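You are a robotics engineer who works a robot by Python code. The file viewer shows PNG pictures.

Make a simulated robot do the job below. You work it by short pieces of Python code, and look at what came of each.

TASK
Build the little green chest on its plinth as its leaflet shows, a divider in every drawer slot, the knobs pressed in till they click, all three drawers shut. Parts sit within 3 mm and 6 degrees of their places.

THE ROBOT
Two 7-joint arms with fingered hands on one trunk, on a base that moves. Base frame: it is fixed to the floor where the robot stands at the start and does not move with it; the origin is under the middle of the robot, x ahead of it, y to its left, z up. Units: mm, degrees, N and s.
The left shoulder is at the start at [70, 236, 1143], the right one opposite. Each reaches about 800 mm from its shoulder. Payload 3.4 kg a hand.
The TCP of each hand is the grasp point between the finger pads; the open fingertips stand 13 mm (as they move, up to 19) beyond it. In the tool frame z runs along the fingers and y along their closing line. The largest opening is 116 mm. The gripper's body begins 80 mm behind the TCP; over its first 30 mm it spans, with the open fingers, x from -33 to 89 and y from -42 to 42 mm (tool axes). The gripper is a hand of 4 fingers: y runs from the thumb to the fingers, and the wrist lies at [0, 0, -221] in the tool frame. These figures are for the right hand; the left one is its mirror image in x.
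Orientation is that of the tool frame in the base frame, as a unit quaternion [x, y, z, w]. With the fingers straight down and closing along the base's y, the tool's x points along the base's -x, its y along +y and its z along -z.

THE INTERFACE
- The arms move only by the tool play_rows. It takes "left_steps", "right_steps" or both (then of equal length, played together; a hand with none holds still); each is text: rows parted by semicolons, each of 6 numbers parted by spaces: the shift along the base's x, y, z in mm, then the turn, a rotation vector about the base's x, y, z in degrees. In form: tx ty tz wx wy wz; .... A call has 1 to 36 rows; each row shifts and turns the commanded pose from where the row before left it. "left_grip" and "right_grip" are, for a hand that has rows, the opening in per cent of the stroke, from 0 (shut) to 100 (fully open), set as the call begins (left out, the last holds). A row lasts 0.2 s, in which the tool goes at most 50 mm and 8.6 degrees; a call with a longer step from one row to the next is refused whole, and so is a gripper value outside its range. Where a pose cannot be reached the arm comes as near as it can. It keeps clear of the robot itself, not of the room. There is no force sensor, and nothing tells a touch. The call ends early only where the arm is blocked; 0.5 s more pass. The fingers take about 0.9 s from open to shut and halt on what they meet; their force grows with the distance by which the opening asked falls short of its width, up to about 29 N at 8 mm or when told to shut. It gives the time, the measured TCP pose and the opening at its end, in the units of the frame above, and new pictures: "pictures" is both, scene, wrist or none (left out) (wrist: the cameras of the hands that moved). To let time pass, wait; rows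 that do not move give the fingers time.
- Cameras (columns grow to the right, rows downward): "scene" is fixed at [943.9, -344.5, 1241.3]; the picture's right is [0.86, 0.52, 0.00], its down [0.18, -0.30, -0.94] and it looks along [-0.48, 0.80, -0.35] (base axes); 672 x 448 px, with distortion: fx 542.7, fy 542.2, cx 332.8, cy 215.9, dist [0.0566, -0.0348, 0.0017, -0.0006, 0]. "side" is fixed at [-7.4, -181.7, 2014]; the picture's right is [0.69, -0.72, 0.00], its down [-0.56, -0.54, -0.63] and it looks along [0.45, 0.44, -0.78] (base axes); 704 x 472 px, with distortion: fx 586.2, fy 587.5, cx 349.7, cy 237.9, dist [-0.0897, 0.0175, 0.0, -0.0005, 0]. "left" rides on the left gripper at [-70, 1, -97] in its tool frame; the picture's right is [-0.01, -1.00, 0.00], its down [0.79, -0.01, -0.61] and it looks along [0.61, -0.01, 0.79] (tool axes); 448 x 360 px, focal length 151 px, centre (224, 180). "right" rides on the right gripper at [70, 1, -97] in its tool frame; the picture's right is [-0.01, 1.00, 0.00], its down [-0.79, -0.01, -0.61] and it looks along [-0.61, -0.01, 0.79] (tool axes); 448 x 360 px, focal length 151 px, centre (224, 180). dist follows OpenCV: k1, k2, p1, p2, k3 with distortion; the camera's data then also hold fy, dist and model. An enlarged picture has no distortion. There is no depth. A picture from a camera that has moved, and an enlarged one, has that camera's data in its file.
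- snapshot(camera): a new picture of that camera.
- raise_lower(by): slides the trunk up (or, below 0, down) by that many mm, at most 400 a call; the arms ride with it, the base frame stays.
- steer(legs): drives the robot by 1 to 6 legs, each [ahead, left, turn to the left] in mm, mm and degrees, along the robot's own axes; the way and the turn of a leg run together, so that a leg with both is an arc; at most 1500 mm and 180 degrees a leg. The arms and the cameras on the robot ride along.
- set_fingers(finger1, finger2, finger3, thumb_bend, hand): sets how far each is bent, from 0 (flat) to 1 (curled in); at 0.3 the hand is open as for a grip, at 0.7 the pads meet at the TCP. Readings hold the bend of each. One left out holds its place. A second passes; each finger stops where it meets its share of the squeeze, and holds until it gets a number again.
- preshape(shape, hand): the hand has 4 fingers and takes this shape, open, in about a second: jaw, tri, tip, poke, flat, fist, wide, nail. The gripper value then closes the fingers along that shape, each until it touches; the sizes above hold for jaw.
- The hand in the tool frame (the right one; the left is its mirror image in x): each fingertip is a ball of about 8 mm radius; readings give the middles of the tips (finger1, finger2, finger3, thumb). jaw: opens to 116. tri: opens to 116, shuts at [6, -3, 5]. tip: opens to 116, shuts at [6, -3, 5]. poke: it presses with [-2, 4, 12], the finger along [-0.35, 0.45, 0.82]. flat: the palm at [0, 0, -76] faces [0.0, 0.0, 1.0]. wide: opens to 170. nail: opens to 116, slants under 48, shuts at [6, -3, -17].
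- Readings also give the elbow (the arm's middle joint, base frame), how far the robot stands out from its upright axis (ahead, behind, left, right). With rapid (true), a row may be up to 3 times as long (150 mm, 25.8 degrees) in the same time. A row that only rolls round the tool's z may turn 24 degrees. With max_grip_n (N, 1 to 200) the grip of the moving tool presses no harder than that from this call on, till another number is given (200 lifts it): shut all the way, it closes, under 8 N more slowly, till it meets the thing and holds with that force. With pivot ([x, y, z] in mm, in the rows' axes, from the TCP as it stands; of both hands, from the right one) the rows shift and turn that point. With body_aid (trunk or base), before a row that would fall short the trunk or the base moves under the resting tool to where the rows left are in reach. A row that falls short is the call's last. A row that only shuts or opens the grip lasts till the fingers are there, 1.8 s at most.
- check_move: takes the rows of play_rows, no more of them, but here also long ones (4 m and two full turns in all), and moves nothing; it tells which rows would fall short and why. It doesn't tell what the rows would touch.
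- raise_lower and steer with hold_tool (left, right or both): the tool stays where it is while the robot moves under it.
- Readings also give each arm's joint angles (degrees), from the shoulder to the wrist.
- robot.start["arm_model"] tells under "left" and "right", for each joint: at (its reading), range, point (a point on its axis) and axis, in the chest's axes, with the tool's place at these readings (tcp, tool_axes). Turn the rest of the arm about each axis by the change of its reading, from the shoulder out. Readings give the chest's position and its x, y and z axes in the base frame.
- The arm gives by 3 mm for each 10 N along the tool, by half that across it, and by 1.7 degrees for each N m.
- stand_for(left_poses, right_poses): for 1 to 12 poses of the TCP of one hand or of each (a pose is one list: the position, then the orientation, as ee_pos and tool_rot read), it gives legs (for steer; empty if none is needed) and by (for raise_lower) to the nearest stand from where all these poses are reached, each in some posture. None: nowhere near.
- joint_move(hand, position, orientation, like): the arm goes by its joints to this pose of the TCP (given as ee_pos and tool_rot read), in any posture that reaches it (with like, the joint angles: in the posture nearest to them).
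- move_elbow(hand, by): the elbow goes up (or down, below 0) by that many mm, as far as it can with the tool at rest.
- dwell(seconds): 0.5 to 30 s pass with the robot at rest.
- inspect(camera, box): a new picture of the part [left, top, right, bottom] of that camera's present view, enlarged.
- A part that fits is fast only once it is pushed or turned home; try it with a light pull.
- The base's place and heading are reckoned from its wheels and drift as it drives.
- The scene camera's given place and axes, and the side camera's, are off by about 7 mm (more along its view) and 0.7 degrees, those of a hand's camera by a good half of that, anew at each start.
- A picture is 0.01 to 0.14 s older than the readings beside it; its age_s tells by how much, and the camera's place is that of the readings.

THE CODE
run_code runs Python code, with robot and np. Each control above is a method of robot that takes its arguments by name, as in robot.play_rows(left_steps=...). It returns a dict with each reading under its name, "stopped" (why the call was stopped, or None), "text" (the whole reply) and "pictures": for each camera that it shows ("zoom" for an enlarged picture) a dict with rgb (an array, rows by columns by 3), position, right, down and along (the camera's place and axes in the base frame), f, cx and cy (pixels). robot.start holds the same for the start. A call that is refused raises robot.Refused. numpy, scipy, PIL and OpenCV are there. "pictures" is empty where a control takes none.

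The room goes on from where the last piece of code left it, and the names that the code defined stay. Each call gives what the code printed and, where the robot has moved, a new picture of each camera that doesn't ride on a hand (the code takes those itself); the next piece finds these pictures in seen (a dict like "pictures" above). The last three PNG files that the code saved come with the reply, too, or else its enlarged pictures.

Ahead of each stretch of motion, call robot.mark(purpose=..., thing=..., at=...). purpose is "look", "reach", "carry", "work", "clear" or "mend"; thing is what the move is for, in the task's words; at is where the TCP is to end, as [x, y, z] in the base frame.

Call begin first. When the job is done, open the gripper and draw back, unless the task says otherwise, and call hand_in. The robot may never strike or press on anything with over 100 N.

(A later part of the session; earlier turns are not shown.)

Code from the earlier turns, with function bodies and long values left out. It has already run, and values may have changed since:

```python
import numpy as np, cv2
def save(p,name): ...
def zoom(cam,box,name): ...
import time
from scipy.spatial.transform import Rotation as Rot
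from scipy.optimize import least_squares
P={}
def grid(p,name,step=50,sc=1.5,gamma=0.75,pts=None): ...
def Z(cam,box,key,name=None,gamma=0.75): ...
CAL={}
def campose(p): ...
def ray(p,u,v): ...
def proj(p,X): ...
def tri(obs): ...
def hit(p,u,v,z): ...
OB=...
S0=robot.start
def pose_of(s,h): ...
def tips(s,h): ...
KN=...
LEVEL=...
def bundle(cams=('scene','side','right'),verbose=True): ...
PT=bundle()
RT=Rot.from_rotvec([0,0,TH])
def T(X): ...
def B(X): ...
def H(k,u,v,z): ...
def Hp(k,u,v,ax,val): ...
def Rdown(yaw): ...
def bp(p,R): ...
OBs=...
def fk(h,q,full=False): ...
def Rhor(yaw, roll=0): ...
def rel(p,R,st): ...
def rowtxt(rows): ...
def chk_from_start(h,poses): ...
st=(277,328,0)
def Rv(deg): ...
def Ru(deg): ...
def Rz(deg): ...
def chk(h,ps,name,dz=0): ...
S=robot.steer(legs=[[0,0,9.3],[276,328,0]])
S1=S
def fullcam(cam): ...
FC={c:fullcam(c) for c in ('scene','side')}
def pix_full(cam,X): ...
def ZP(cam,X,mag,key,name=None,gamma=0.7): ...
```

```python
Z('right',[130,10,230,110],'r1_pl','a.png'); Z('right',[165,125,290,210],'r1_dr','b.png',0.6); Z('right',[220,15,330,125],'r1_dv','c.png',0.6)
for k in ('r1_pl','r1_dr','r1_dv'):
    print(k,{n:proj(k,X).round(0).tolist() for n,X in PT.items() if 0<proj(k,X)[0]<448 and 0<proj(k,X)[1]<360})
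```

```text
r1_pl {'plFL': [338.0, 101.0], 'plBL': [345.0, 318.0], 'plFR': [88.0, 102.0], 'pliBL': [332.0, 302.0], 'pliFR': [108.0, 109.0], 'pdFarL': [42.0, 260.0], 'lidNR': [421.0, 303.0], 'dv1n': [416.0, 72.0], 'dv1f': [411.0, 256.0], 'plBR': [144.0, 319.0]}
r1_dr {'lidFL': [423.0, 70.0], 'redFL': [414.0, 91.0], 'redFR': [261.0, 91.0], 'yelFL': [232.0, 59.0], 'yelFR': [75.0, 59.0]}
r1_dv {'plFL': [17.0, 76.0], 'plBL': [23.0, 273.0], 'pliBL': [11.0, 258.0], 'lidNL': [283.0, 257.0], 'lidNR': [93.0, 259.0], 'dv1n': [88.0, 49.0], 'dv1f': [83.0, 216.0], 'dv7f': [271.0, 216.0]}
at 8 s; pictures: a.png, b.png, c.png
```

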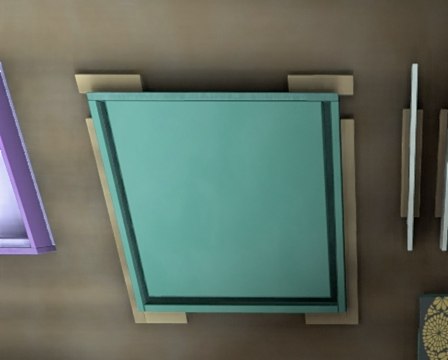

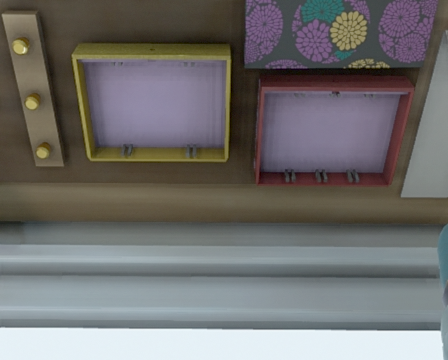

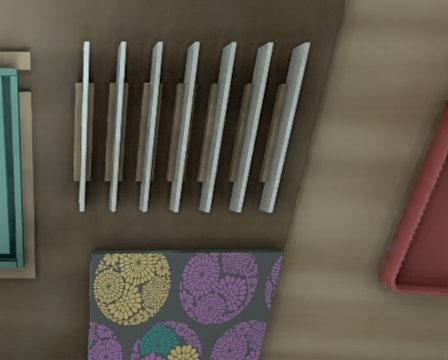

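```python
for k in P:
    P[k]['stand']=0 if k not in ('s_h1','d_rh1','r_1','r1_pl','r1_dr','r1_dv') else 1
    P[k]['pid']=(P[k]['cam'],P[k]['stand']) if P[k]['cam'] in('left','right') else None
ST0=np.zeros(3); PN={}
def s0to1(X): return Rz(ST0[2]).apply(np.asarray(X)-[650,350,0])+[650+ST0[0],350+ST0[1],0]
_cache={}
def campose(p):
    key=id(p)
    if key not in _cache or _cache[key][0] is not p:
        Rm=np.array([p['right'],p['down'],p['along']],float).T; U,Sv,Vt=np.linalg.svd(Rm); _cache[key]=(p,np.array(p['position'],float),U@Vt)
    _,pos,Rm=_cache[key]
    c=CAL.get(p.get('cam'))
    if c is not None:
        n=PN.get(p.get('pid'))
        if n is not None: c=c+n
        pos=pos+Rm@c[:3]; Rm=Rm@cv2.Rodrigues(np.radians(c[3:6]))[0]
    if p.get('cam') in ('scene','side') or p.get('stand',1)==0:
        a=np.radians(ST0[2]); M=np.array([[np.cos(a),-np.sin(a),0],[np.sin(a),np.cos(a),0],[0,0,1]])
        pos=M@(pos-[650,350,0])+[650+ST0[0],350+ST0[1],0]; Rm=M@Rm
    return pos,Rm
def add(k,d):
    for n,(u,v) in d.items(): OB.setdefault(n,[]).append((k,u,v))
for k in ('kn1','kn2','kn3','sh1L','sh2L','sh2R'): OB[k]=OBs[k]
add('r1_pl',dict(plFL=(338,94),plBL=(345,311),plFR=(87,93),plBR=(143,312),pdFarL=(39,253),dv1n=(415,64),dv1f=(410,250),lidNR=(419,297)))
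add('r1_dr',dict(redFL=(414,86),redFR=(259,86),yelFL=(231,55),yelFR=(72,55),lidFL=(423,67),kn1=(20,47),kn2=(32,103),kn3=(42,153)))
add('r1_dv',dict(dv1n=(87,42),dv1f=(82,211),dv7f=(271,212),lidNR=(91,252),lidNL=(283,252)))
OB['plBR'][0]=('s_g2',318,310); OB['plFR'][0]=('s_g1',107,237); OB['plBL'][0]=('s_g3',433,180)
tl=tips(S1,'left');tr=tips(S1,'right')
KN+=[('s_h1',358,372,tl[0]),('s_h1',253,401,tl[2]),('s_h1',313,404,tl[3]),('s_h1',391,135,tr[1]),('s_h1',325,151,tr[2]),('s_h1',231,149,tr[3]),
('d_rh1',150,279,tr[0]),('d_rh1',209,224,tr[1]),('d_rh1',491,357,tr[2]),('d_rh1',435,415,tr[3])]
LEVEL+=[['kn1','kn2','kn3'],['sh1L','sh2L','sh2R']]
def bundle(cams=('scene','side','right'),verbose=1):
    names=[n for n in OB if len(OB[n])>1]; X0=np.array([tri(OB[n])[0] for n in names])
    used={k for n in names for k,u,v in OB[n]}
    pids=sorted({P[k]['pid'] for k in used if P[k].get('pid')},key=str)
    x0=np.concatenate([ST0]+[CAL.get(c,np.zeros(6)) for c in cams]+[PN.get(i,np.zeros(6)) for i in pids]+[X0.ravel()])
    nc=3+6*len(cams); n2=nc+6*len(pids)
    def rob(e):
        e=np.asarray(e); return e/(1+(e/2)**2)**.25
    byk={}
    for i,n in enumerate(names):
        for k,u,v in OB[n]: byk.setdefault(k,[]).append((i,u,v))
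    byk={k:np.array(v) for k,v in byk.items()}
    def kpos(k,Xk): return s0to1(Xk) if P[k].get('stand',1)==0 else Xk
    def res(x):
        ST0[:]=x[:3]
        for i,c in enumerate(cams): CAL[c]=x[3+6*i:9+6*i].copy()
        for i,c in enumerate(pids): PN[c]=x[nc+6*i:nc+6*i+6].copy()
        X=x[n2:].reshape(-1,3); r=[ST0/[8,8,.7]]
        for c in cams:
            s=1 if c in('scene','side') else .55
            r+=[CAL[c][:3]/(np.array([5,5,9])*s),CAL[c][3:]/(.6*s)]
        for c in pids: r.append(PN[c]/[.3,.3,.3,.1,.1,.1])
        for k,a in byk.items():
            sg=1.0 if P[k]['cam'] in('left','right') else max(1.5,P[k]['f']/1800)
            r.append(rob((proj(k,X[a[:,0].astype(int)])-a[:,1:]).ravel()/sg))
        for k,u,v,Xk in KN:
            sg=max(1.5,0.6*P[k]['f']/np.linalg.norm(Xk-P[k]['position'])); r.append(rob((proj(k,kpos(k,Xk))-[u,v])/sg))
        for g in LEVEL:
            z=np.array([X[names.index(n),2] for n in g]); r.append((z-z.mean())/.25)
        return np.concatenate(r)
    s=least_squares(res,x0,max_nfev=30); res(s.x)
    PT=dict(zip(names,s.x[n2:].reshape(-1,3)))
    if verbose:
        print(ST0,{c:CAL[c] for c in cams},PN,s.cost)
        for n in names: print(n,T(PT[n]),np.array([proj(k,PT[n])-[u,v] for k,u,v in OB[n]]).round(0).astype(int).tolist() if verbose>1 else '')
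        print([(k,(proj(k,kpos(k,X))-[u,v]).round(0).tolist()) for k,u,v,X in KN])
    return PT
t=time.time();PT=bundle(verbose=2);print(time.time()-t)
```

```text
[-2.22 -3.34 -0.18] {'scene': array([-4.26, -2.7 , -8.25,  0.55, -0.71,  0.31]), 'side': array([  9.21,  -1.59, -14.44,   0.21,   0.26,   0.22]), 'right': array([ 0.5 ,  1.39,  1.77, -0.02,  0.01, -0.35])} {('right', 0): array([ 0.05, -0.07,  0.03,  0.06,  0.06, -0.03]), ('right', 1): array([-0.04,  0.09, -0.03, -0.06, -0.06,  0.  ])} 62.01130181096692
plFL [544.09 347.28 803.06] [[2, 1], [0, 3], [0, 0], [0, 0]]
plBL [673.71 346.62 802.96] [[-3, 0], [-1, -1], [0, 1]]
plFR [544.02 178.19 803.07] [[0, 4], [-2, 5], [2, 3], [0, 0]]
pliBL [662.79 335.43 803.02] [[0, 0], [0, 0]]
pliFR [547.51 190.05 802.97] [[0, 0], [0, 0]]
pdFarL [633.32 118.38 815.05] [[0, 0], [0, -1], [-2, -2], [0, 0]]
pdNearR [519.65 -23.83 814.86] [[0, -3], [3, 0]]
lidNL [661.71 576.22 802.96] [[0, 1], [0, 0], [0, -1], [0, 0]]
lidFL [791.39 577.82 802.88] [[0, 0], [0, -1], [0, 0]]
lidNR [662.92 407.23 802.86] [[-1, -1], [1, 0], [1, 0], [0, 1]]
redFL [806.66 569.42 815.  ] [[0, 0], [-1, 1], [0, 1]]
redFR [806.68 423.08 815.06] [[-1, 4], [0, -1], [0, 1]]
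yelFL [776.48 395.34 814.96] [[-1, 0], [0, -1], [0, 0]]
yelFR [776.08 250.28 815.09] [[0, 2], [0, -1], [1, -1]]
dv1n [530.97 398.17 810.88] [[1, -2], [1, 0], [0, 0], [0, 0], [0, 0]]
dv1f [630.97 398.14 810.99] [[0, 1], [0, -1], [0, -1], [0, 0], [0, 0]]
dv7f [631.08 554.87 810.96] [[0, 1], [0, -1], [0, -1]]
bkL [908.72 124.29 916.99] [[-1, 0], [0, 0], [0, 1]]
bkR [908.52 -31.03 916.93] [[0, -1], [1, 2], [0, 1]]
s2L [865.9  104.81 917.12] [[1, 0], [-1, 0], [0, -1]]
s2R [865.66 -10.67 917.  ] [[0, -1], [0, 0], [0, 0]]
s1R [822.68 -10.18 917.02] [[1, -1], [0, 0], [-1, -1]]
plBR [674.09 178.58 802.84] [[1, -4], [1, 1], [-4, 0]]
pdFarR [633.05 -25.82 814.97] [[0, 0], [0, 1]]
s1L [822.85 105.37 917.07] [[1, 0], [0, -2]]
kn1 [770.58 202.38 813.04] [[0, 1], [1, 0], [0, 0]]
kn2 [825.97 202.22 812.92] [[-1, 0], [1, 2], [0, 0]]
kn3 [881.05 202.26 812.96] [[0, 0], [0, 1], [0, 0]]
sh1L [736.25 119.47 898.18] [[0, -1], [0, 0]]
sh2L [778.96 119.17 898.19] [[1, -1], [-1, -1]]
sh2R [778.82 -24.39 898.27] [[-1, 1], [1, 0]]
[('s_lh', [1.0, -1.0]), ('s_lh', [-0.0, -0.0]), ('s_lh', [-1.0, -1.0]), ('s_lh', [-0.0, -0.0]), ('d_lh', [0.0, -4.0]), ('d_lh', [-0.0, -4.0]), ('d_lh', [-1.0, 2.0]), ('s_rh', [-0.0, 2.0]), ('s_rh', [-1.0, -1.0]), ('s_rh', [0.0, 4.0]), ('s_rh', [-0.0, 2.0]), ('d_pd', [1.0, -1.0]), ('s_h1', [0.0, -0.0]), ('s_h1', [0.0, -0.0]), ('s_h1', [1.0, 0.0]), ('s_h1', [1.0, -1.0]), ('s_h1', [0.0, -1.0]), ('s_h1', [1.0, 0.0]), ('d_rh1', [-2.0, 3.0]), ('d_rh1', [1.0, 1.0]), ('d_rh1', [1.0, -0.0]), ('d_rh1', [-0.0, 1.0])]
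3.4467930793762207
at 8 s; pictures: none, as the robot has not moved
```

```python
zp=803.0
for k,u,v,n in [('s_g1',107,237,'FR outer'),('s_g1',160,224,'Rwall inner front'),('s_g1',672,327,'Rwall inner'),('s_g1',186,193,'floor FR'),('s_g1',672,289,'floor R'),
 ('s_g2',241,228,'floor BR'),('s_g2',287,272,'inner BR'),('s_g2',446,0,'Bwall inner'),('s_g2',497,0,'Bwall outer'),('s_g2',318,310,'outer BR'),
 ('s_g3',311,205,'floor BL'),('s_g3',0,150,'floor L'),('s_g3',0,124,'Lwall inner'),('s_g3',433,180,'outer BL'),('s_g3',384,194,'inner BL')]:
    print(n,H(k,u,v,zp))
print('back top',H('s_rk',491,36,917),H('s_rk',501,37,917),H('s_r3',633,77,917),H('s_r3',660,80,917))
print('side2 top',H('s_r1',564,70,917),H('s_r1',581,72,917),H('s_r1',518,378,917),H('s_r1',538,381,917))
print('side1 top',H('s_r1',353,32,917),H('s_r1',370,34,917),H('s_r1',271,326,917),H('s_r1',291,329,917))
from scipy.spatial.transform import Slerp
def tp(h,s=None):
    p,R=pose_of(s or S,h); return T(p),RT.inv()*R
CMD={h:tp(h) for h in('left','right')}
KROT=50/8.6
def plan(start,way,acc=22):
    # way: (p,R,vmax[,blend]) in table frame
    pts=[np.array(start[0],float)]+[np.array(w[0],float) for w in way]; Rs=[start[1]]+[w[1] for w in way]
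    vm=[w[2] if len(w)>2 else 48 for w in way]; bl=[w[3] if len(w)>3 else 25 for w in way]
    L=[max(np.linalg.norm(pts[i+1]-pts[i]),np.degrees((Rs[i+1]*Rs[i].inv()).magnitude())*KROT,1e-3) for i in range(len(way))]
    sk=np.concatenate([[0],np.cumsum(L)]); n=int(max(60,sk[-1]*2)); s=np.linspace(0,sk[-1],n)
    sl=Slerp(sk,Rot.concatenate(Rs)); PA=np.array(pts)
    pos=lambda x: np.stack([np.interp(x,sk,PA[:,j]) for j in range(3)],-1)
    Pp=pos(s); Q=sl(s).as_quat(); V=np.array(vm,float)[np.clip(np.searchsorted(sk,s,side='right')-1,0,len(way)-1)]
    for i in range(1,len(way)):
        b=min(bl[i-1],L[i-1]/2,L[i]/2)
        if b<=0.01: continue
        m=(s>sk[i]-b)&(s<sk[i]+b)
        if not m.any(): continue
        t=((s[m]-sk[i]+b)/(2*b))[:,None]
        Pp[m]=(1-t)**2*pos(sk[i]-b)+2*t*(1-t)*pts[i]+t**2*pos(sk[i]+b)
        ra=(sl(sk[i]-b)*Rs[i].inv()).as_rotvec(); rb=(sl(sk[i]+b)*Rs[i].inv()).as_rotvec()
        Q[m]=(Rot.from_rotvec((1-t)**2*ra+t**2*rb)*Rs[i]).as_quat()
    RR=Rot.from_quat(Q)
    ds=np.maximum(np.linalg.norm(np.diff(Pp,axis=0),axis=1),np.degrees((RR[1:]*RR[:-1].inv()).magnitude())*KROT)+1e-9
    v=V.copy(); v[0]=min(v[0],12); v[-1]=min(v[-1],8)
    for i in range(1,n): v[i]=min(v[i],np.sqrt(v[i-1]**2+2*acc*ds[i-1]))
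    for i in range(n-2,-1,-1): v[i]=min(v[i],np.sqrt(v[i+1]**2+2*acc*ds[i]))
    tt=np.concatenate([[0],np.cumsum(ds/((v[1:]+v[:-1])/2))]); N=max(1,int(np.ceil(tt[-1]-1e-6)))
    ts=np.linspace(0,tt[-1],N+1); Pn=np.stack([np.interp(ts,tt,Pp[:,j]) for j in range(3)],1); Rn=Slerp(tt,RR)(np.clip(ts,0,tt[-1]))
    return Pn,Rn
def torows(Pn,Rn): return np.hstack([B(np.diff(Pn,axis=0)),B(np.degrees((Rn[1:]*Rn[:-1].inv()).as_rotvec()))])
def rep(h):
    p,R=tp(h); c,Rc=CMD[h]
    print(h,'t',S['time'],'tcp',p,'err',p-c,'rot err',np.degrees((R*Rc.inv()).as_rotvec()),'w',S[h+'_width'],'q',S[h+'_joint angles'],'elb',T(S[h+'_elbow']).round(0),'chest z',S['chest position'][2],'STOP '+str(S['stopped']) if S['stopped'] else '')
def test(h,way):
    rows=torows(*plan(CMD[h],way)); print(len(rows),'rows')
    if len(rows)>36:
        Pn,Rn=plan(CMD[h],way); idx=np.unique(np.linspace(0,len(Pn)-1,37).astype(int)); rows=torows(Pn[idx],Rn[idx])
    r=robot.check_move(**{h+'_steps':rowtxt(rows)}); t=r['text'].split('\n')[0]; print(t[:400]); return t.startswith('every')
def go(h,way,grip=None,check=False,other=None,**kw):
    """other=(way,grip) for the other hand, played together"""
    global S
    plans={h:plan(CMD[h],way)}; grips={h:grip}
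    if other is not None:
        o='left' if h=='right' else 'right'; plans[o]=plan(CMD[o],other[0]); grips[o]=other[1]
    rows={k:torows(*v) for k,v in plans.items()}; N=max(len(r) for r in rows.values())
    rows={k:np.vstack([r,np.zeros((N-len(r),6))]) for k,r in rows.items()}
    if check and N<=36:
        t=robot.check_move(**{k+'_steps':rowtxt(r) for k,r in rows.items()})['text'].split('\n')[0]
        if not t.startswith('every'): print('NOT RUN:',t[:500]); return False
    elif check and not test(h,way): return False
    for i in range(0,N,36):
        a={k+'_steps':rowtxt(r[i:i+36]) for k,r in rows.items()}
        if i==0:
            for k,g in grips.items():
                if g is not None: a[k+'_grip']=float(np.clip(g,0,100))
        S=robot.play_rows(**a,**kw)
        if S['stopped']:
            for k in rows: CMD[k]=tp(k); rep(k)
            return False
    for k,v in plans.items(): CMD[k]=(v[0][-1],v[1][-1]); rep(k)
    return True
def grip(h,g,n=1,**kw):
    global S
    S=robot.play_rows(**{h+'_steps':';'.join(['0 0 0 0 0 0']*n),h+'_grip':float(g)},**kw); rep(h); print('tips',S[h+'_fingertips'],'bend',S[h+'_bend'])
def mark(purpose,thing,at): robot.mark(purpose=purpose,thing=thing,at=[float(x) for x in B(np.array(at,float))])
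def pc(mm): return mm/116*100
test('right',[([908.6,46.6,950],Rdown(-90)),([908.6,46.6,897],Rdown(-90)),([908.6,46.6,925],Rdown(-90)),([900,230,930],Rdown(-90)),([666,263,915],Rdown(-90))])
```

```text
FR outer [543.55 179.11 803.  ]
Rwall inner front [547.69 183.6  803.  ]
Rwall inner [605.91 183.86 803.  ]
floor FR [547.62 190.51 803.  ]
floor R [603.2  190.93 803.  ]
floor BR [662.5  189.56 803.  ]
inner BR [669.3 183.3 803. ]
Bwall inner [669.28 241.16 803.  ]
Bwall outer [674.36 243.13 803.  ]
outer BR [674.25 177.67 803.  ]
floor BL [662.29 335.42 803.  ]
floor L [624.03 335.86 803.  ]
Lwall inner [622.03 342.43 803.  ]
outer BL [674.08 346.82 803.  ]
inner BL [669.58 341.23 803.  ]
back top [907.16 124.7  917.  ] [910.76 125.27 917.  ] [906.95 -31.76 917.  ] [910.48 -31.08 917.  ]
side2 top [863.98 105.33 917.  ] [867.35 105.75 917.  ] [863.86 -10.25 917.  ] [867.23  -9.89 917.  ]
side1 top [820.66 105.84 917.  ] [824.17 106.26 917.  ] [820.71 -10.21 917.  ] [824.24  -9.83 917.  ]
23 rows
every row is in reach
at 8 s; pictures: scene, side
```

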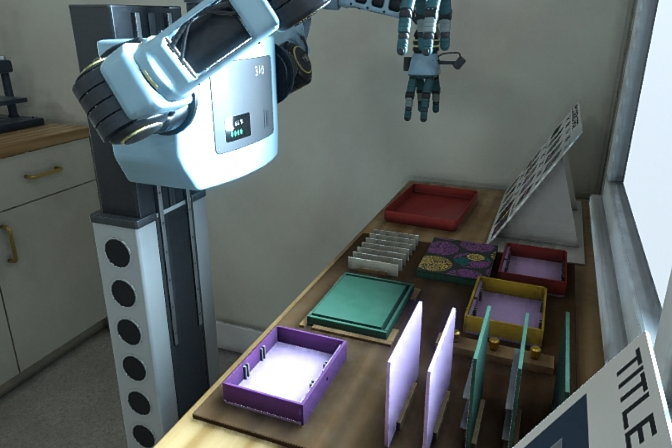

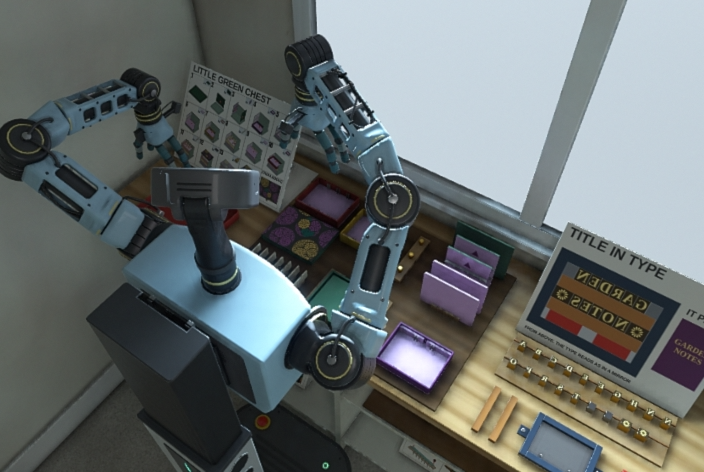

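```python
mark('reach','back panel',[908.8,46.8,897])
go('right',[([900,60,1000],Rdown(-90),48,60),([908.8,46.8,940],Rdown(-90),30)],grip=pc(24))
print(S['right_fingertips'],S['right_bend'])
ZP('scene',B([908.8,46.8,965]),3.5,'s_a','a.png'); ZP('side',B([908.8,46.8,950]),6,'d_a','b.png'); Z('right',[149,100,299,220],'r_a2','c.png')
```

```text
right t 11.5 tcp [911.66  46.28 941.9 ] err [ 2.86 -0.52  1.9 ] rot err [0.1  0.24 0.03] w 23.0 q [95.4, 14.7, -105.5, 22.7, 105.2, -89.5, 7.5] elb [ 603.   31. 1162.] chest z 1142.5 
[[18.8, 19.5, 4.6], [-18.5, 18.5, 5.2], [-19.1, -20.0, 4.9], [19.0, -19.9, 5.1]] [0.62, 0.62, 0.62, 0.62]
at 12 s; pictures: scene, side, a.png, b.png, c.png
```

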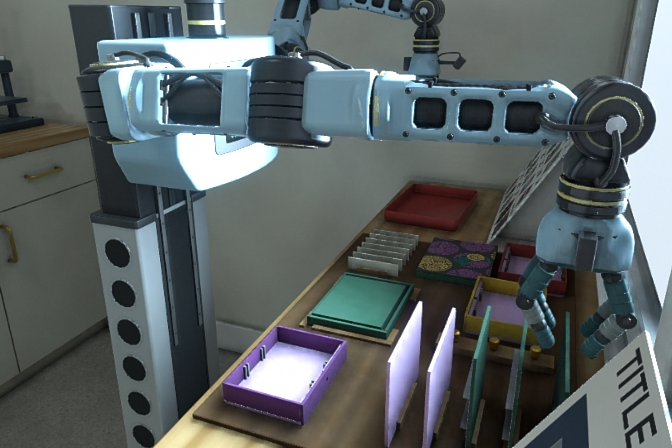

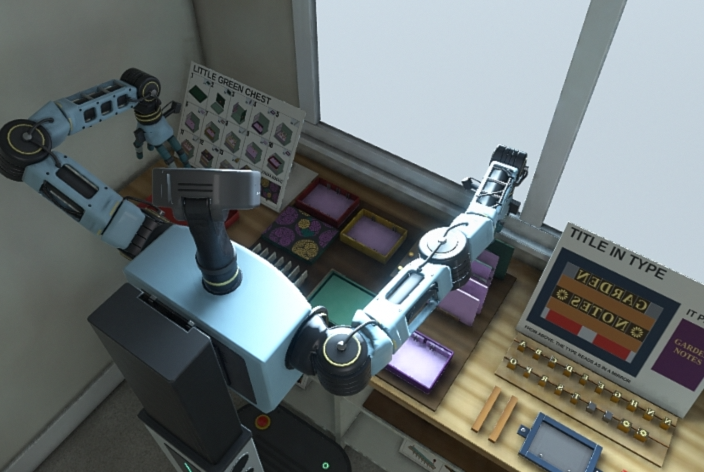

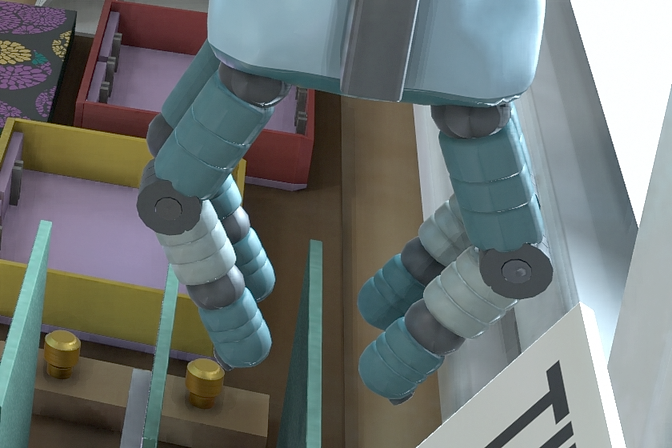

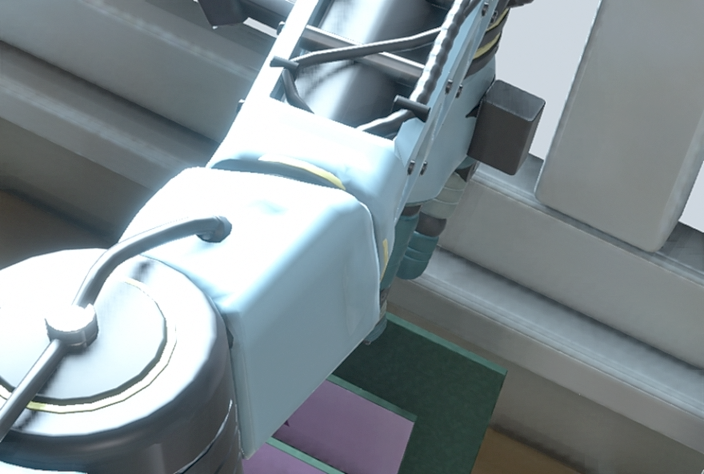

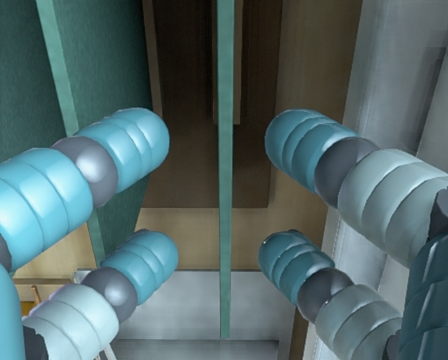

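```python
tr=tips(S,'right')
for X in tr: print(T(X),proj('s_a',X),proj('r_a2',X),proj('d_a',X))
for v in (124.7,80,47,0,-31.4): print(v,proj('r_a2',B([908.8,v,917])),proj('s_a',B([908.8,v,917])),proj('r_a2',B([865.6,v,917])))
print({k:v for k,v in P['r_a2'].items() if k!='rgb'})
print(S['robot x, y, heading'],S['chest position'],S['chest axes'],S['right_ee_pos'],S['right_tool_rot'])
def fkb(h,s):
    p,R=fk(h,s[h+'_joint angles']); A=np.array(s['chest axes']).T; return np.array(s['chest position'])+A@p
print(fkb('right',S),fkb('right',S1),S1['right_ee_pos'],fkb('right',S0),S0['right_ee_pos'],fkb('left',S),S['left_ee_pos'],S1['left_ee_pos'])
```

```text
[931.13  65.1  937.25] [403.58 288.95] [301.94 145.64] [326.14 204.06]
[930.15  27.8  936.59] [404.11 354.67] [285.36 260.29] [406.97 244.96]
[891.65  27.18 937.05] [260.68 327.61] [156.06 262.33] [368.05 304.49]
[891.73  65.28 936.92] [264.51 265.24] [142.29 143.97] [283.32 264.24]
124.7 [ 209.04 -169.97] [315.81 241.26] [  -3.58 -169.55]
80 [212.59  59.13] [315.19 307.75] [48.36 58.92]
47 [214.32 170.87] [314.68 362.57] [ 73.71 170.45]
0 [216.08 283.86] [313.87 450.77] [ 99.37 283.33]
-31.4 [216.95 340.09] [313.25 517.57] [112.15 339.53]
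{'position': array([ 881.5,  262.1, 1040.6]), 'right': array([ 0.99,  0.16, -0.  ]), 'down': array([ 0.13, -0.79,  0.6 ]), 'along': array([ 0.09, -0.6 , -0.8 ]), 'f': 451.9, 'cx': 224.0, 'cy': 239.7, 'age_s': 0.111, 'cam': 'right'}
[209.4, 342.4, 9.8] [210.5, 348.0, 1142.5] [[0.9858, 0.1681, -0.0025], [-0.1681, 0.9858, -0.0009], [0.0023, 0.0013, 1.0]] [892.2, 193.0, 941.9] [0.647, 0.762, -0.001, -0.002]
[889.88 190.5  942.86] [ 595.24  480.89 1206.05] [596.4, 481.6, 1205.2] [ 403.38   65.69 1206.51] [406.4, 67.3, 1206.4] [ 437.75  864.89 1036.05] [440.2, 866.9, 1034.4] [440.1, 867.0, 1034.3]
at 12 s; pictures: none, as the robot has not moved
```

```python
S2=S
Z('right',[0,0,224,180],'r2_a','a.png'); Z('right',[180,0,292,90],'r2_b','b.png',0.6); ZP('scene',B([908.8,46.8,935]),6,'s2_a','c.png')
for k in ('r2_a','r2_b'):
    print(k,{n:proj(k,X).round(0).tolist() for n,X in PT.items() if 0<proj(k,X)[0]<448 and 0<proj(k,X)[1]<360})
print([proj('s2_a',X) for X in tr])
```

```text
r2_a {'pdNearR': [2.0, 328.0], 'bkL': [438.0, 88.0], 's2L': [314.0, 164.0], 'pdFarR': [131.0, 330.0], 's1L': [188.0, 162.0], 'sh2L': [85.0, 113.0]}
r2_b {'bkL': [156.0, 175.0]}
[array([475.59, 186.7 ]), array([476.51, 300.33]), array([228.51, 253.53]), array([235.13, 145.69])]
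at 12 s; pictures: a.png, b.png, c.png
```

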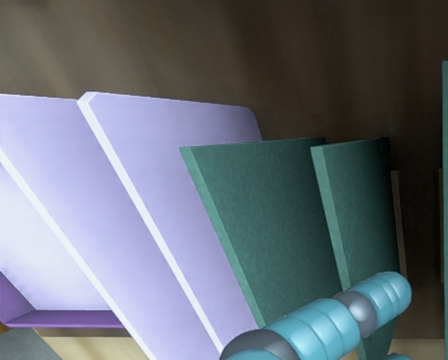

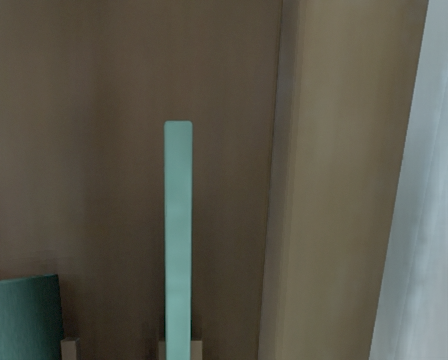

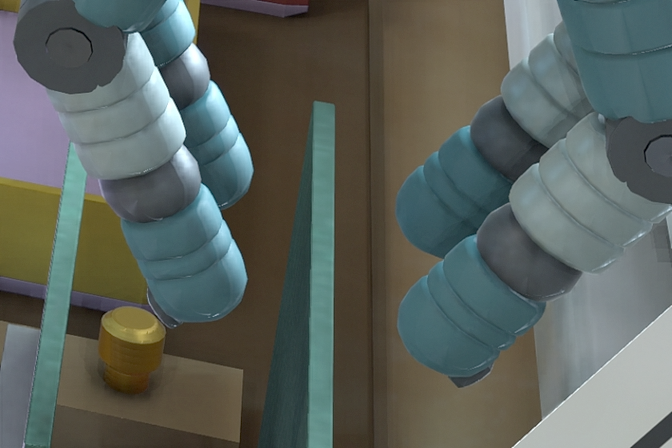

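```python
def toolpose_from_cam(p):
    pass
# hand-eye: tips seen by the hand camera
HE=[('r_a2',296,141,tr[0]),('r_a2',285,256,tr[1]),('r_a2',152,256,tr[2]),('r_a2',138,139,tr[3])]
fs=[('s2_a',436,214,tr[0]),('s2_a',441,330,tr[1]),('s2_a',204,278,tr[2]),('s2_a',215,169,tr[3])]
ws=[('r2_b',179,121,PT['bkL']),('r2_a',318,146,PT['s2L']),('r2_a',185,147,PT['s1L']),('r2_a',90,93,PT['sh2L']),('r_a2',225,338,PT['bkR']),('r2_a',4,328,PT['pdNearR'])]
p0,R0=pose_of(S,'right'); c0=CAL['right'].copy()
def res(x):
    CAL['right']=c0+x[6:]; dR=Rot.from_rotvec(np.radians(B(x[3:6]))); dp=B(x[:3]); r=[x[:3]/8,x[3:6]/1,x[6:9]/1.5,x[9:]/.25]
    for k,u,v,X in HE: r.append((proj(k,X)-[u,v])/2)
    for k,u,v,X in fs: r.append((proj(k,dR.apply(X-p0)+p0+dp)-[u,v])/4)
    for k,u,v,X in ws: r.append((proj(k,dR.inv().apply(X-p0-dp)+p0)-[u,v])/2)
    return np.concatenate(r)
s=least_squares(res,np.zeros(12),loss='soft_l1'); print(s.x); print(res(s.x)[12:].reshape(-1,2)); CAL['right']=c0
```

```text
[-4.52 -4.54 -3.65  0.66  0.56 -0.23  0.91  1.2   0.31 -0.02  0.01  0.02]
[[ 1.16 -0.36]
 [-1.33  0.05]
 [ 0.37  1.1 ]
 [ 0.11 -0.17]
 [ 2.31 -0.32]
 [ 0.49  0.01]
 [-2.08  0.53]
 [-2.41 -0.08]
 [-0.4   0.41]
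 [ 0.09 -0.42]
 [ 1.25 -1.61]
 [-3.64  1.15]
 [ 0.59  0.04]
 [ 0.1  -1.25]]
at 12 s; pictures: none, as the robot has not moved
```

```python
POSE={}; PE={}
def regpose(pid,h,s,stand=1):
    p,R=pose_of(s,h); POSE[pid]=dict(h=h,p=p,R=R,stand=stand,tips=tips(s,h),q=list(s[h+'_joint angles']),s=s); PE.setdefault(pid,np.zeros(6))
regpose('L0','left',S0,0);regpose('R0','right',S0,0);regpose('L1','left',S1);regpose('R1','right',S1);regpose('R2','right',S2)
for k in P:
    if P[k]['cam']=='right': P[k]['pid']='R2' if k in('r_a2','r2_a','r2_b') else ('R1' if P[k].get('stand')==1 else 'R0')
    elif P[k]['cam']=='left': P[k]['pid']='L0'
    else: P[k]['pid']=None
RTm=RT.as_matrix()
def rod(d): return cv2.Rodrigues(np.radians(np.asarray(d,float)))[0]
def st0(pos,Rm=None):
    M=rod([0,0,ST0[2]]); q=(np.asarray(pos)-[650,350,0])@M.T+[650+ST0[0],350+ST0[1],0]
    return q if Rm is None else (q,M@Rm)
def true_pts(pid,X):
    o=POSE[pid]; e=PE[pid]; q=(np.asarray(X)-o['p'])@rod(RTm@e[3:]).T+o['p']+RTm@e[:3]
    return st0(q) if o['stand']==0 else q
def campose(p):
    key=id(p)
    if key not in _cache or _cache[key][0] is not p:
        Rm=np.array([p['right'],p['down'],p['along']],float).T; U,Sv,Vt=np.linalg.svd(Rm); _cache[key]=(p,np.array(p['position'],float),U@Vt)
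    _,pos,Rm=_cache[key]
    c=CAL.get(p.get('cam'))
    if c is not None: pos=pos+Rm@c[:3]; Rm=Rm@rod(c[3:6])
    if p['cam'] in('scene','side'): return st0(pos,Rm)
    pid=p.get('pid')
    if pid in POSE:
        Rm=rod(RTm@PE[pid][3:])@Rm; pos=true_pts(pid,pos)
        if POSE[pid]['stand']==0: Rm=rod([0,0,ST0[2]])@Rm
    return pos,Rm
# tip observations: (picture,u,v,pose id,tip index)
TO=[]
for k,u,v,X in KN+HE+fs:
    best=min(((np.linalg.norm(o['tips'][i]-X),pid,i) for pid,o in POSE.items() for i in range(4))); TO.append((k,u,v,best[1],best[2]))
add('r2_b',dict(bkL=(179,121))); add('r2_a',dict(s2L=(318,146),s1L=(185,147))); add('r_a2',dict(bkR=(225,338)))
add('s_r1',dict(s2L=(572.5,71),s2R=(528,379.5),s1L=(361.5,33),s1R=(281,327.5))); add('s2_a',dict(bkL=(325,102)))
for n in ('s2L','s2R','s1L','s1R','bkL'): OB[n]=[o for o in OB[n] if o[0]!='s_rk']
def bundle(cams=('scene','side','right'),verbose=1,sp=2.5,sr=.35):
    names=[n for n in OB if len(OB[n])>1]; X0=np.array([tri(OB[n])[0] for n in names])
    used={P[k].get('pid') for n in names for k,u,v in OB[n]}|{t[3] for t in TO}
    pids=sorted(i for i in used if i)
    x0=np.concatenate([ST0]+[CAL.get(c,np.zeros(6)) for c in cams]+[PE[i] for i in pids]+[X0.ravel()])
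    nc=3+6*len(cams); n2=nc+6*len(pids)
    def rob(e): return e/(1+(e/2)**2)**.25
    byk={}
    for i,n in enumerate(names):
        for k,u,v in OB[n]: byk.setdefault(k,[]).append((i,u,v))
    byk={k:np.array(v) for k,v in byk.items()}
    tk={}
    for k,u,v,pid,i in TO: tk.setdefault((k,pid),[]).append((i,u,v))
    tk={k:np.array(v) for k,v in tk.items()}
    def res(x):
        ST0[:]=x[:3]
        for i,c in enumerate(cams): CAL[c]=x[3+6*i:9+6*i].copy()
        for i,c in enumerate(pids): PE[c]=x[nc+6*i:nc+6*i+6].copy()
        X=x[n2:].reshape(-1,3); r=[ST0/[8,8,.7]]
        for c in cams:
            s=1 if c in('scene','side') else .55
            r+=[CAL[c][:3]/(np.array([5,5,9])*s),CAL[c][3:]/(.6*s)]
        for c in pids: r.append(PE[c]/[sp,sp,sp,sr,sr,sr])
        for k,a in byk.items():
            sg=1.0 if P[k]['cam'] in('left','right') else max(1.5,P[k]['f']/1800)
            r.append(rob((proj(k,X[a[:,0].astype(int)])-a[:,1:]).ravel()/sg))
        for (k,pid),a in tk.items():
            Xk=true_pts(pid,POSE[pid]['tips'][a[:,0].astype(int)])
            sg=max(1.5,0.7*P[k]['f']/np.linalg.norm(Xk[0]-P[k]['position'])); r.append(rob((proj(k,Xk)-a[:,1:]).ravel()/sg))
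        for g in LEVEL:
            z=np.array([X[names.index(n),2] for n in g]); r.append((z-z.mean())/.25)
        return np.concatenate(r)
    s=least_squares(res,x0,max_nfev=30); res(s.x)
    PT=dict(zip(names,s.x[n2:].reshape(-1,3)))
    if verbose:
        print(ST0,{c:CAL[c] for c in cams},s.cost)
        for c in pids: print(c,PE[c])
        for n in names: print(n,T(PT[n]),np.array([proj(k,PT[n])-[u,v] for k,u,v in OB[n]]).round(0).astype(int).tolist() if verbose>1 else '',end='\n' if verbose>1 else '')
    return PT
PT=bundle(verbose=2)
```

```text
[-0.62 -2.36 -0.03] {'scene': array([-3.1 , -7.25, -7.91,  0.28, -0.72,  0.13]), 'side': array([  5.03,   0.11, -12.52,   0.33,   0.43,  -0.01]), 'right': array([ 1.65,  2.29,  2.35, -0.16, -0.14, -0.5 ])} 63.2643927025343
L0 [ 0.58 -0.2  -1.11  0.04  0.02 -0.21]
L1 [ 0.14 -0.05 -1.11 -0.04 -0.01  0.05]
R0 [-0.13  1.6   0.76  0.03  0.07  0.08]
R1 [ 0.97  1.67  0.34 -0.12 -0.01  0.11]
R2 [-1.04 -1.45 -1.34  0.08  0.18  0.11]
plFL [547.02 347.4  803.65] [[2, 0], [0, 3], [0, 0], [0, 0]]
plBL [676.54 347.31 803.62] [[-3, 1], [-1, -1], [0, 1]]
plFR [547.42 178.38 803.74] [[-1, 5], [-2, 6], [1, 3], [0, 0]]
pliBL [665.65 336.02 803.77] [[0, 0], [0, 0]]
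pliFR [551.   190.33 803.69] [[0, 0], [0, 1]]
pdFarL [636.91 119.01 816.35] [[0, 0], [0, -1], [-2, -2], [1, 0]]
pdNearR [523.87 -23.37 816.16] [[0, -3], [3, 0]]
lidNL [663.69 576.3  803.3 ] [[0, 0], [0, 0], [0, -1], [0, 0]]
lidFL [793.28 578.67 803.27] [[0, 0], [0, 0], [0, 0]]
lidNR [665.56 407.86 803.25] [[-1, -1], [1, 1], [1, 0], [0, 1]]
redFL [808.33 569.9  816.25] [[-1, -1], [0, 1], [0, 1]]
redFR [808.99 424.12 816.34] [[-1, 3], [0, -1], [0, 1]]
yelFL [778.95 396.26 816.23] [[-1, -1], [1, -1], [0, 0]]
yelFR [779.15 251.47 816.4 ] [[0, 3], [0, 0], [1, -1]]
dv1n [533.69 398.37 811.02] [[1, -3], [0, 0], [0, 0], [0, 0], [0, 0]]
dv1f [633.65 398.74 811.17] [[1, 1], [0, -1], [-1, -1], [0, 0], [0, 0]]
dv7f [633.16 555.05 811.09] [[1, 0], [0, -1], [0, -1]]
bkL [911.74 126.86 919.62] [[0, -1], [1, 1], [0, 0], [-1, 1]]
bkR [912.04 -28.61 919.55] [[0, -1], [1, 2], [0, 1], [0, 0]]
s2L [869.06 106.97 919.61] [[-1, 0], [0, -1], [-1, 0], [2, 0]]
s2R [869.09  -8.13 919.65] [[0, 0], [0, 0], [0, 0]]
s1R [826.09  -8.16 919.6 ] [[0, 0], [-1, -1], [0, -1]]
plBR [677.39 180.03 803.52] [[2, -2], [1, 1], [-2, -1]]
pdFarR [637.05 -24.62 816.28] [[0, 0], [0, 0]]
s1L [825.7  106.73 919.68] [[-1, -2], [0, 0], [0, 0]]
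kn1 [773.79 203.42 814.83] [[0, 1], [1, 0], [0, 0]]
kn2 [829.16 203.57 814.75] [[-1, 0], [1, 2], [0, 0]]
kn3 [884.19 203.99 814.82] [[0, 0], [0, 1], [1, 0]]
sh1L [739.41 120.93 900.06] [[0, -1], [-1, 0]]
sh2L [782.1  120.85 900.08] [[1, -2], [-1, -1]]
sh2R [782.52 -22.35 900.2 ] [[0, 1], [1, 0]]
at 12 s; pictures: none, as the robot has not moved
```

```python
def truepose(pid):
    o=POSE[pid]; return T(true_pts(pid,o['p'])),RT.inv()*Rot.from_rotvec(np.radians(B(PE[pid][3:])))*o['R']
pt,Rt=truepose('R2'); print(pt)
def tool_hit(k,u,v,pid,ax,val):
    pt,Rt=truepose(pid); o,d=ray(k,u,v); o=Rt.inv().apply(T(o)-pt); d=Rt.inv().apply(T(d)); return o+d*(val-o[ax])/d[ax]
for n,k,u,v,x in [('tip3','s2_a',204,278,-19),('tip2','s2_a',441,330,-19),('dj3','s2_a',150,178,-19),('dj2','s2_a',528,250,-19),('kn3','s_a',167,209,-29),('kn2','s_a',515,272,-29),('base3','s_a',252,78,-19),('base2','s_a',470,110,-19)]:
    print(n,tool_hit(k,u,v,'R2',0,x))
print('sill',Hp('s_a',415,150,2,780))
def plinth_pts(z):
    o={}
    for k,u,v,n in [('s_g1',160,224,'Rw in front'),('s_g1',672,327,'Rw in'),('s_g1',186,193,'floor FR'),('s_g1',672,289,'floor R'),('s_g2',241,228,'floor BR'),('s_g2',287,272,'inner BR'),('s_g2',446,0,'Bw in'),('s_g3',311,205,'floor BL'),('s_g3',0,150,'floor L'),('s_g3',0,124,'Lw in'),('s_g3',384,194,'inner BL')]: print(n,H(k,u,v,z))
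plinth_pts(803.65)
```

```text
[910.62  44.83 940.56]
tip3 [-19.   -19.04   4.46]
tip2 [-19.    17.92   5.32]
dj3 [-19.   -29.8  -12.59]
dj2 [-19.    28.22 -12.62]
kn3 [-29.   -45.62 -39.31]
kn2 [-29.    43.48 -39.13]
base3 [-19.   -28.39 -79.29]
base2 [-19.    26.57 -79.73]
sill [975.32 510.43 780.  ]
Rw in front [551.12 183.94 803.65]
Rw in [609.16 184.8  803.65]
floor FR [551.04 190.81 803.65]
floor R [606.45 191.81 803.65]
floor BR [665.63 191.08 803.65]
inner BR [672.43 184.92 803.65]
Bw in [672.28 242.5  803.65]
floor BL [665.08 336.12 803.65]
floor L [626.94 336.1  803.65]
Lw in [624.93 342.59 803.65]
inner BL [672.35 341.98 803.65]
at 12 s; pictures: none, as the robot has not moved
```

```python
ok=go('right',[([910.1,51.1,930],Rdown(-90),20,8),([910.1,51.1,909],Rdown(-90),15)],grip=pc(15))
if ok:
    grip('right',0)
    S3=S; regpose('R3','right',S)
    p=ZP('scene',B([911,49,915]),6,'s3_a','a.png'); p=Z('right',[168,60,280,240],'r3_a','b.png'); p['pid']='R3'
```

```text
right t 12.8 tcp [912.39  50.11 909.6 ] err [ 2.29 -0.99  0.6 ] rot err [0.1  0.24 0.03] w 15.1 q [91.7, 12.9, -104.7, 19.9, 104.2, -86.8, 6.7] elb [ 607.   37. 1142.] chest z 1142.5 
right t 14.2 tcp [913.84  49.06 910.1 ] err [ 3.74 -2.04  1.1 ] rot err [0.1  0.24 0.19] w 0.7 q [91.7, 12.9, -104.7, 19.9, 104.2, -86.8, 6.7] elb [ 603.   41. 1143.] chest z 1142.5 
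tips [[18.9, 6.3, 4.1], [-18.7, 6.6, 4.6], [-18.5, -6.4, 4.0], [19.5, -6.9, 4.2]] bend [0.71, 0.71, 0.71, 0.73]
at 14 s; pictures: scene, side, a.png, b.png
```

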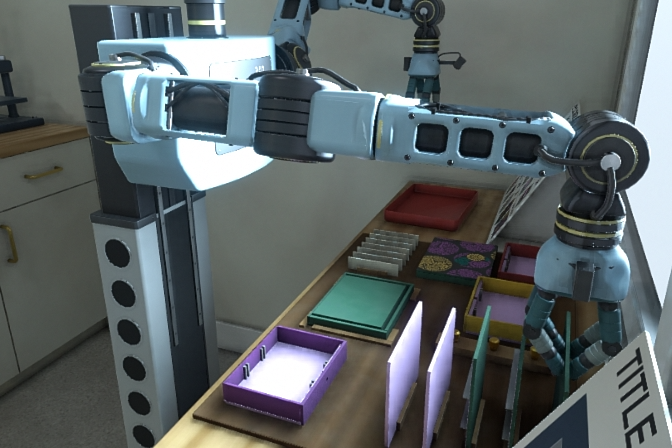

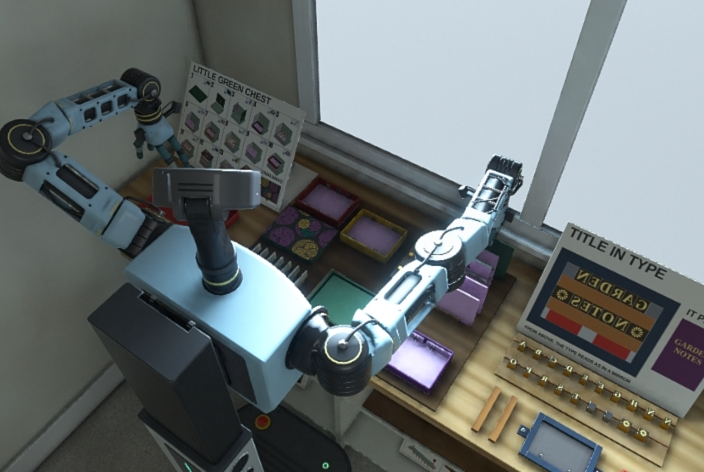

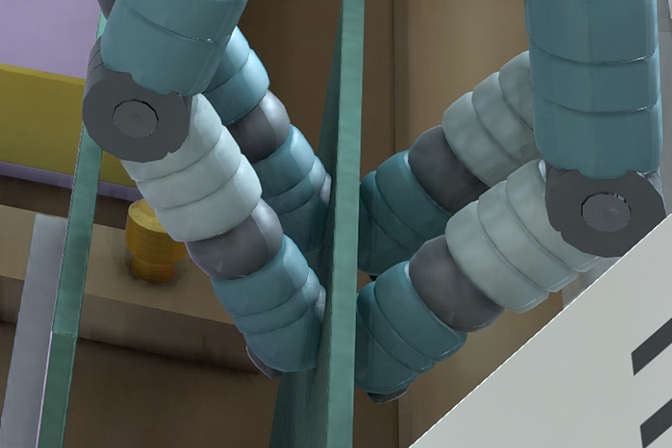

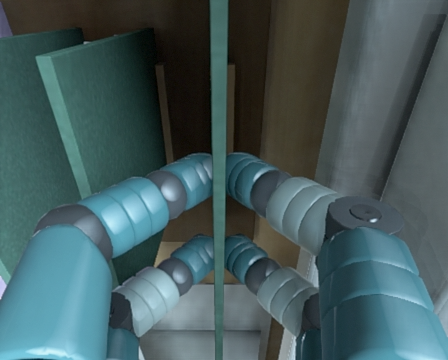

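```python
mark('carry','back panel',[667,265,915])
ok=go('right',[([910.1,51.1,928],Rdown(-90),15,6),([902,70,955],Rdown(-90),35,20),([888,222,955],Rdown(-90),45,20),([700,262,958],Rdown(-90),45,40),([667,265.4,936],Rdown(-90),25)],check=True)
def zh(h,box,key,name=None,gamma=0.7,pid=None):
    p=Z(h,box,key,name,gamma); p['pid']=pid; return p
if ok:
    regpose('R4','right',S)
    ZP('scene',B([668,215,815]),6,'s4_a','a.png'); ZP('scene',B([668,290,880]),4,'s4_b','b.png'); zh('right',[168,0,280,150],'r4_a','c.png',pid='R4')
```

```text
right t 17.8 tcp [667.89 265.56 939.  ] err [0.89 0.16 3.  ] rot err [0.1  0.24 0.03] w 0.7 q [109.3, 26.5, -106.8, 108.6, 104.3, -77.2, 78.2] elb [ 579.  -26. 1220.] chest z 1143.4
at 18 s; pictures: scene, side, a.png, b.png, c.png
```

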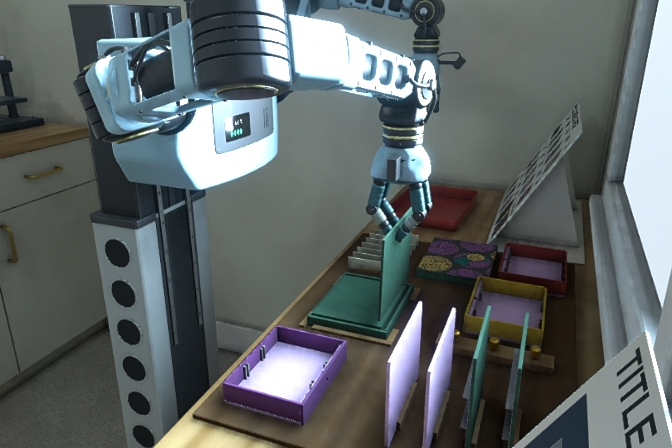

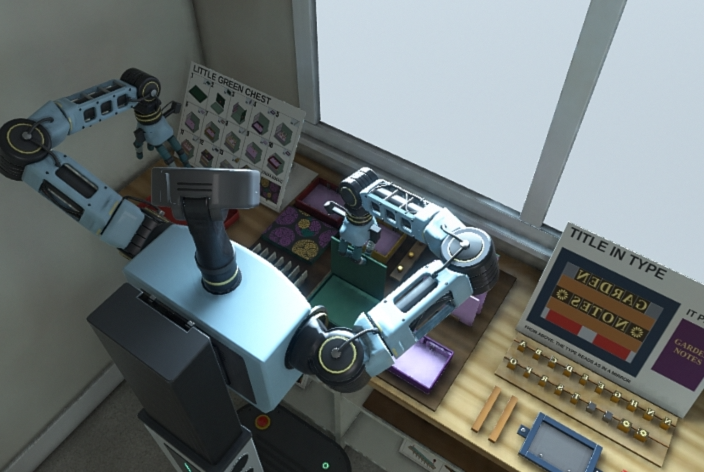

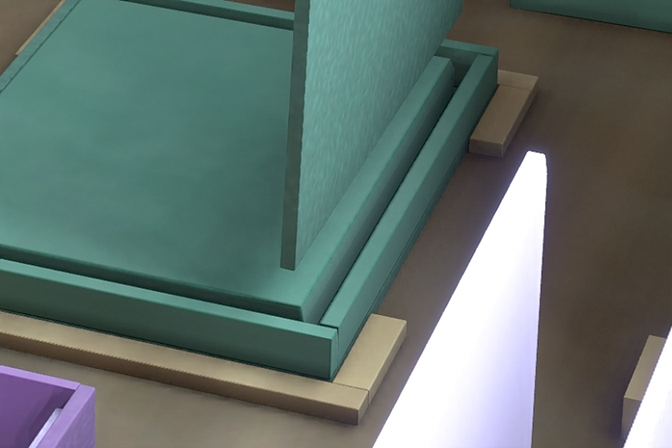

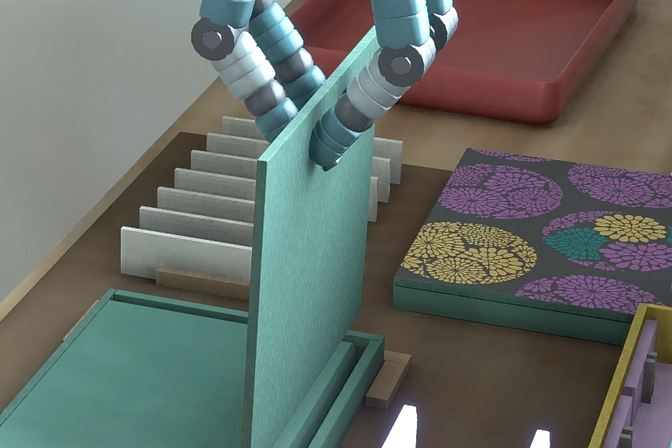

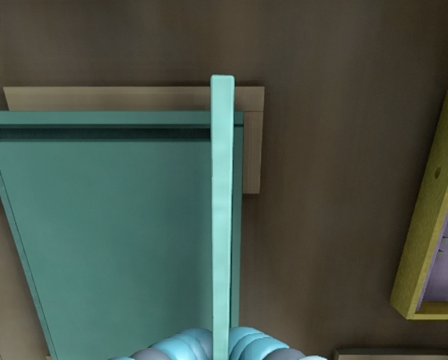

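```python
ZP('side',B([668,263,870]),6,'d4_a','a.png',0.6); ZP('scene',B([668,186,880]),4.5,'s4_c','b.png',0.7)
print(Hp('s4_a',280,267,1,186),Hp('s4_a',295,270,1,186),Hp('s4_b',257,160,1,186),Hp('s4_b',268,162,1,186),Hp('s4_b',361,309,1,341.5))
```

```text
[661.38 186.   817.02] [665.34 186.   817.04] [665.08 186.   949.59] [669.17 186.   949.44] [667.23 341.5  818.06]
at 18 s; pictures: a.png, b.png
```

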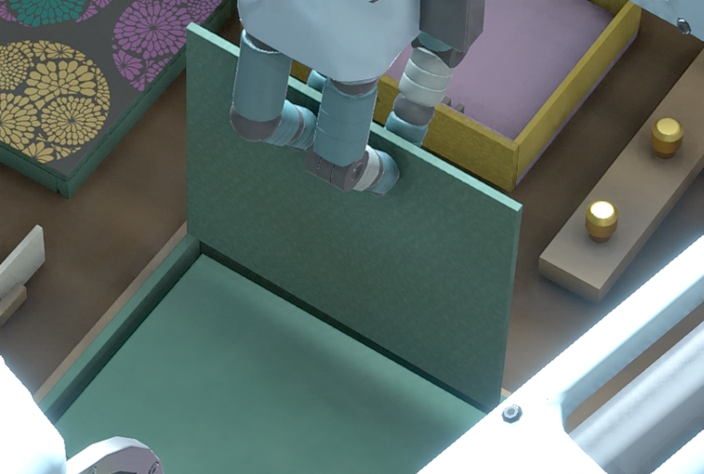

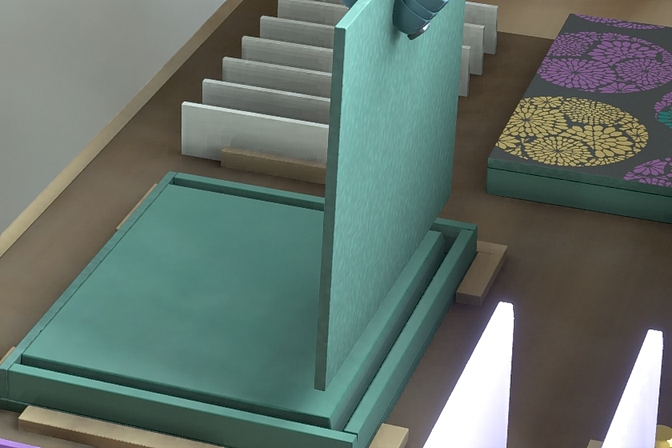

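```python
def fitbox(obs,half,c0,R0=None,freedims=False,prior=(20,5),fix=None):
    R0=R0 or Rot.identity(); half=np.array(half,float)
    def pts(x,sg):
        hh=half+x[6:9]; return B(c0+x[:3]+(Rot.from_rotvec(np.radians(x[3:6]))*R0).apply(np.array(sg,float)*hh))
    def res(x):
        r=[x[:3]/prior[0],x[3:6]/prior[1],x[6:9]/(np.array([1.,1,1]) if freedims else .01)]
        for k,u,v,sg in obs: r.append((proj(k,pts(x,sg))-[u,v])/1.5)
        return np.concatenate(r)
    s=least_squares(res,np.zeros(9),loss='soft_l1'); x=s.x
    print('centre',c0+x[:3],'rot',x[3:6],'dims',2*(half+x[6:9]),'res',(res(x)[9:]*1.5).reshape(-1,2).round(0).astype(int).tolist())
    return c0+x[:3],Rot.from_rotvec(np.radians(x[3:6]))*R0,half+x[6:9]
c,Rb,hb=fitbox([('s4_a',280,267,(-1,-1,-1)),('s4_a',295,270,(1,-1,-1)),('s4_b',257,160,(-1,-1,1)),('s4_b',268,162,(1,-1,1)),('s4_b',361,309,(1,1,-1)),
('d4_a',187,28,(-1,1,1)),('d4_a',192,22,(1,1,1)),('d4_a',519,211,(-1,-1,1)),('d4_a',523,204,(1,-1,1)),('d4_a',187,233,(-1,1,-1)),('s4_c',333,26,(-1,-1,1)),('s4_c',345,28,(1,-1,1)),('s4_c',314,388,(-1,-1,-1)),('s4_c',325,390,(1,-1,-1))],(1.9,77.9,66),np.array([667,264,883.]),freedims=True)
for sg in((0,-1,-1),(0,1,-1),(0,-1,1),(0,1,1)): print(c+Rb.apply(np.array(sg)*hb))
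print('floor BL',proj('d4_a',B([665.08,336.1,803.65])),proj('d4_a',PT['kn1']),proj('d4_a',PT['kn2']),proj('d4_a',PT['yelFR']), proj('s4_a',B([665.63,191.08,803.65])),proj('s4_a',B([672.43,184.92,803.65])))
```

```text
centre [665.7  264.57 883.21] rot [ 0.12  1.56 -0.58] dims [  3.92 155.75 132.93] res [[0, -1], [0, 0], [0, -1], [-1, -1], [-1, 1], [0, 0], [0, 0], [-1, 1], [1, 1], [0, -1], [1, 0], [1, 0], [0, 0], [0, 0]]
[663.1  186.85 816.61]
[664.68 342.6  816.92]
[666.72 186.55 949.5 ]
[668.3 342.3 949.8]
floor BL [203.1  254.23] [603.87 212.26] [669.69 127.9 ] [515.39 150.94] [300.9  306.21] [319.28 323.81]
at 18 s; pictures: none, as the robot has not moved
```

```python
def corr(h,c,Rb,cd,Rd):
    D=Rd*Rb.inv(); p,R=CMD[h]; return np.array(cd)+D.apply(p-c),D*R
Rpl=Rz(0.2)
p,R=corr('right',c,Rb,[668.8,263.4,805.5+66.5],Rpl); print(p)
go('right',[(p,R,8)])
regpose('R5','right',S)
ZP('scene',B([668,215,815]),6,'s5_a','a.png'); ZP('scene',B([668,290,880]),4,'s5_b','b.png'); ZP('side',B([668,263,860]),6,'d5_a','c.png',0.6)
```

```text
[668.65 264.34 924.81]
right t 18.7 tcp [668.02 263.21 927.7 ] err [-0.63 -1.14  2.89] rot err [-0.24  0.21 -0.02] w 0.7 q [109.7, 26.1, -108.9, 109.9, 102.1, -74.9, 79.1] elb [ 578.  -23. 1223.] chest z 1143.1
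at 19 s; pictures: scene, side, a.png, b.png, c.png
```

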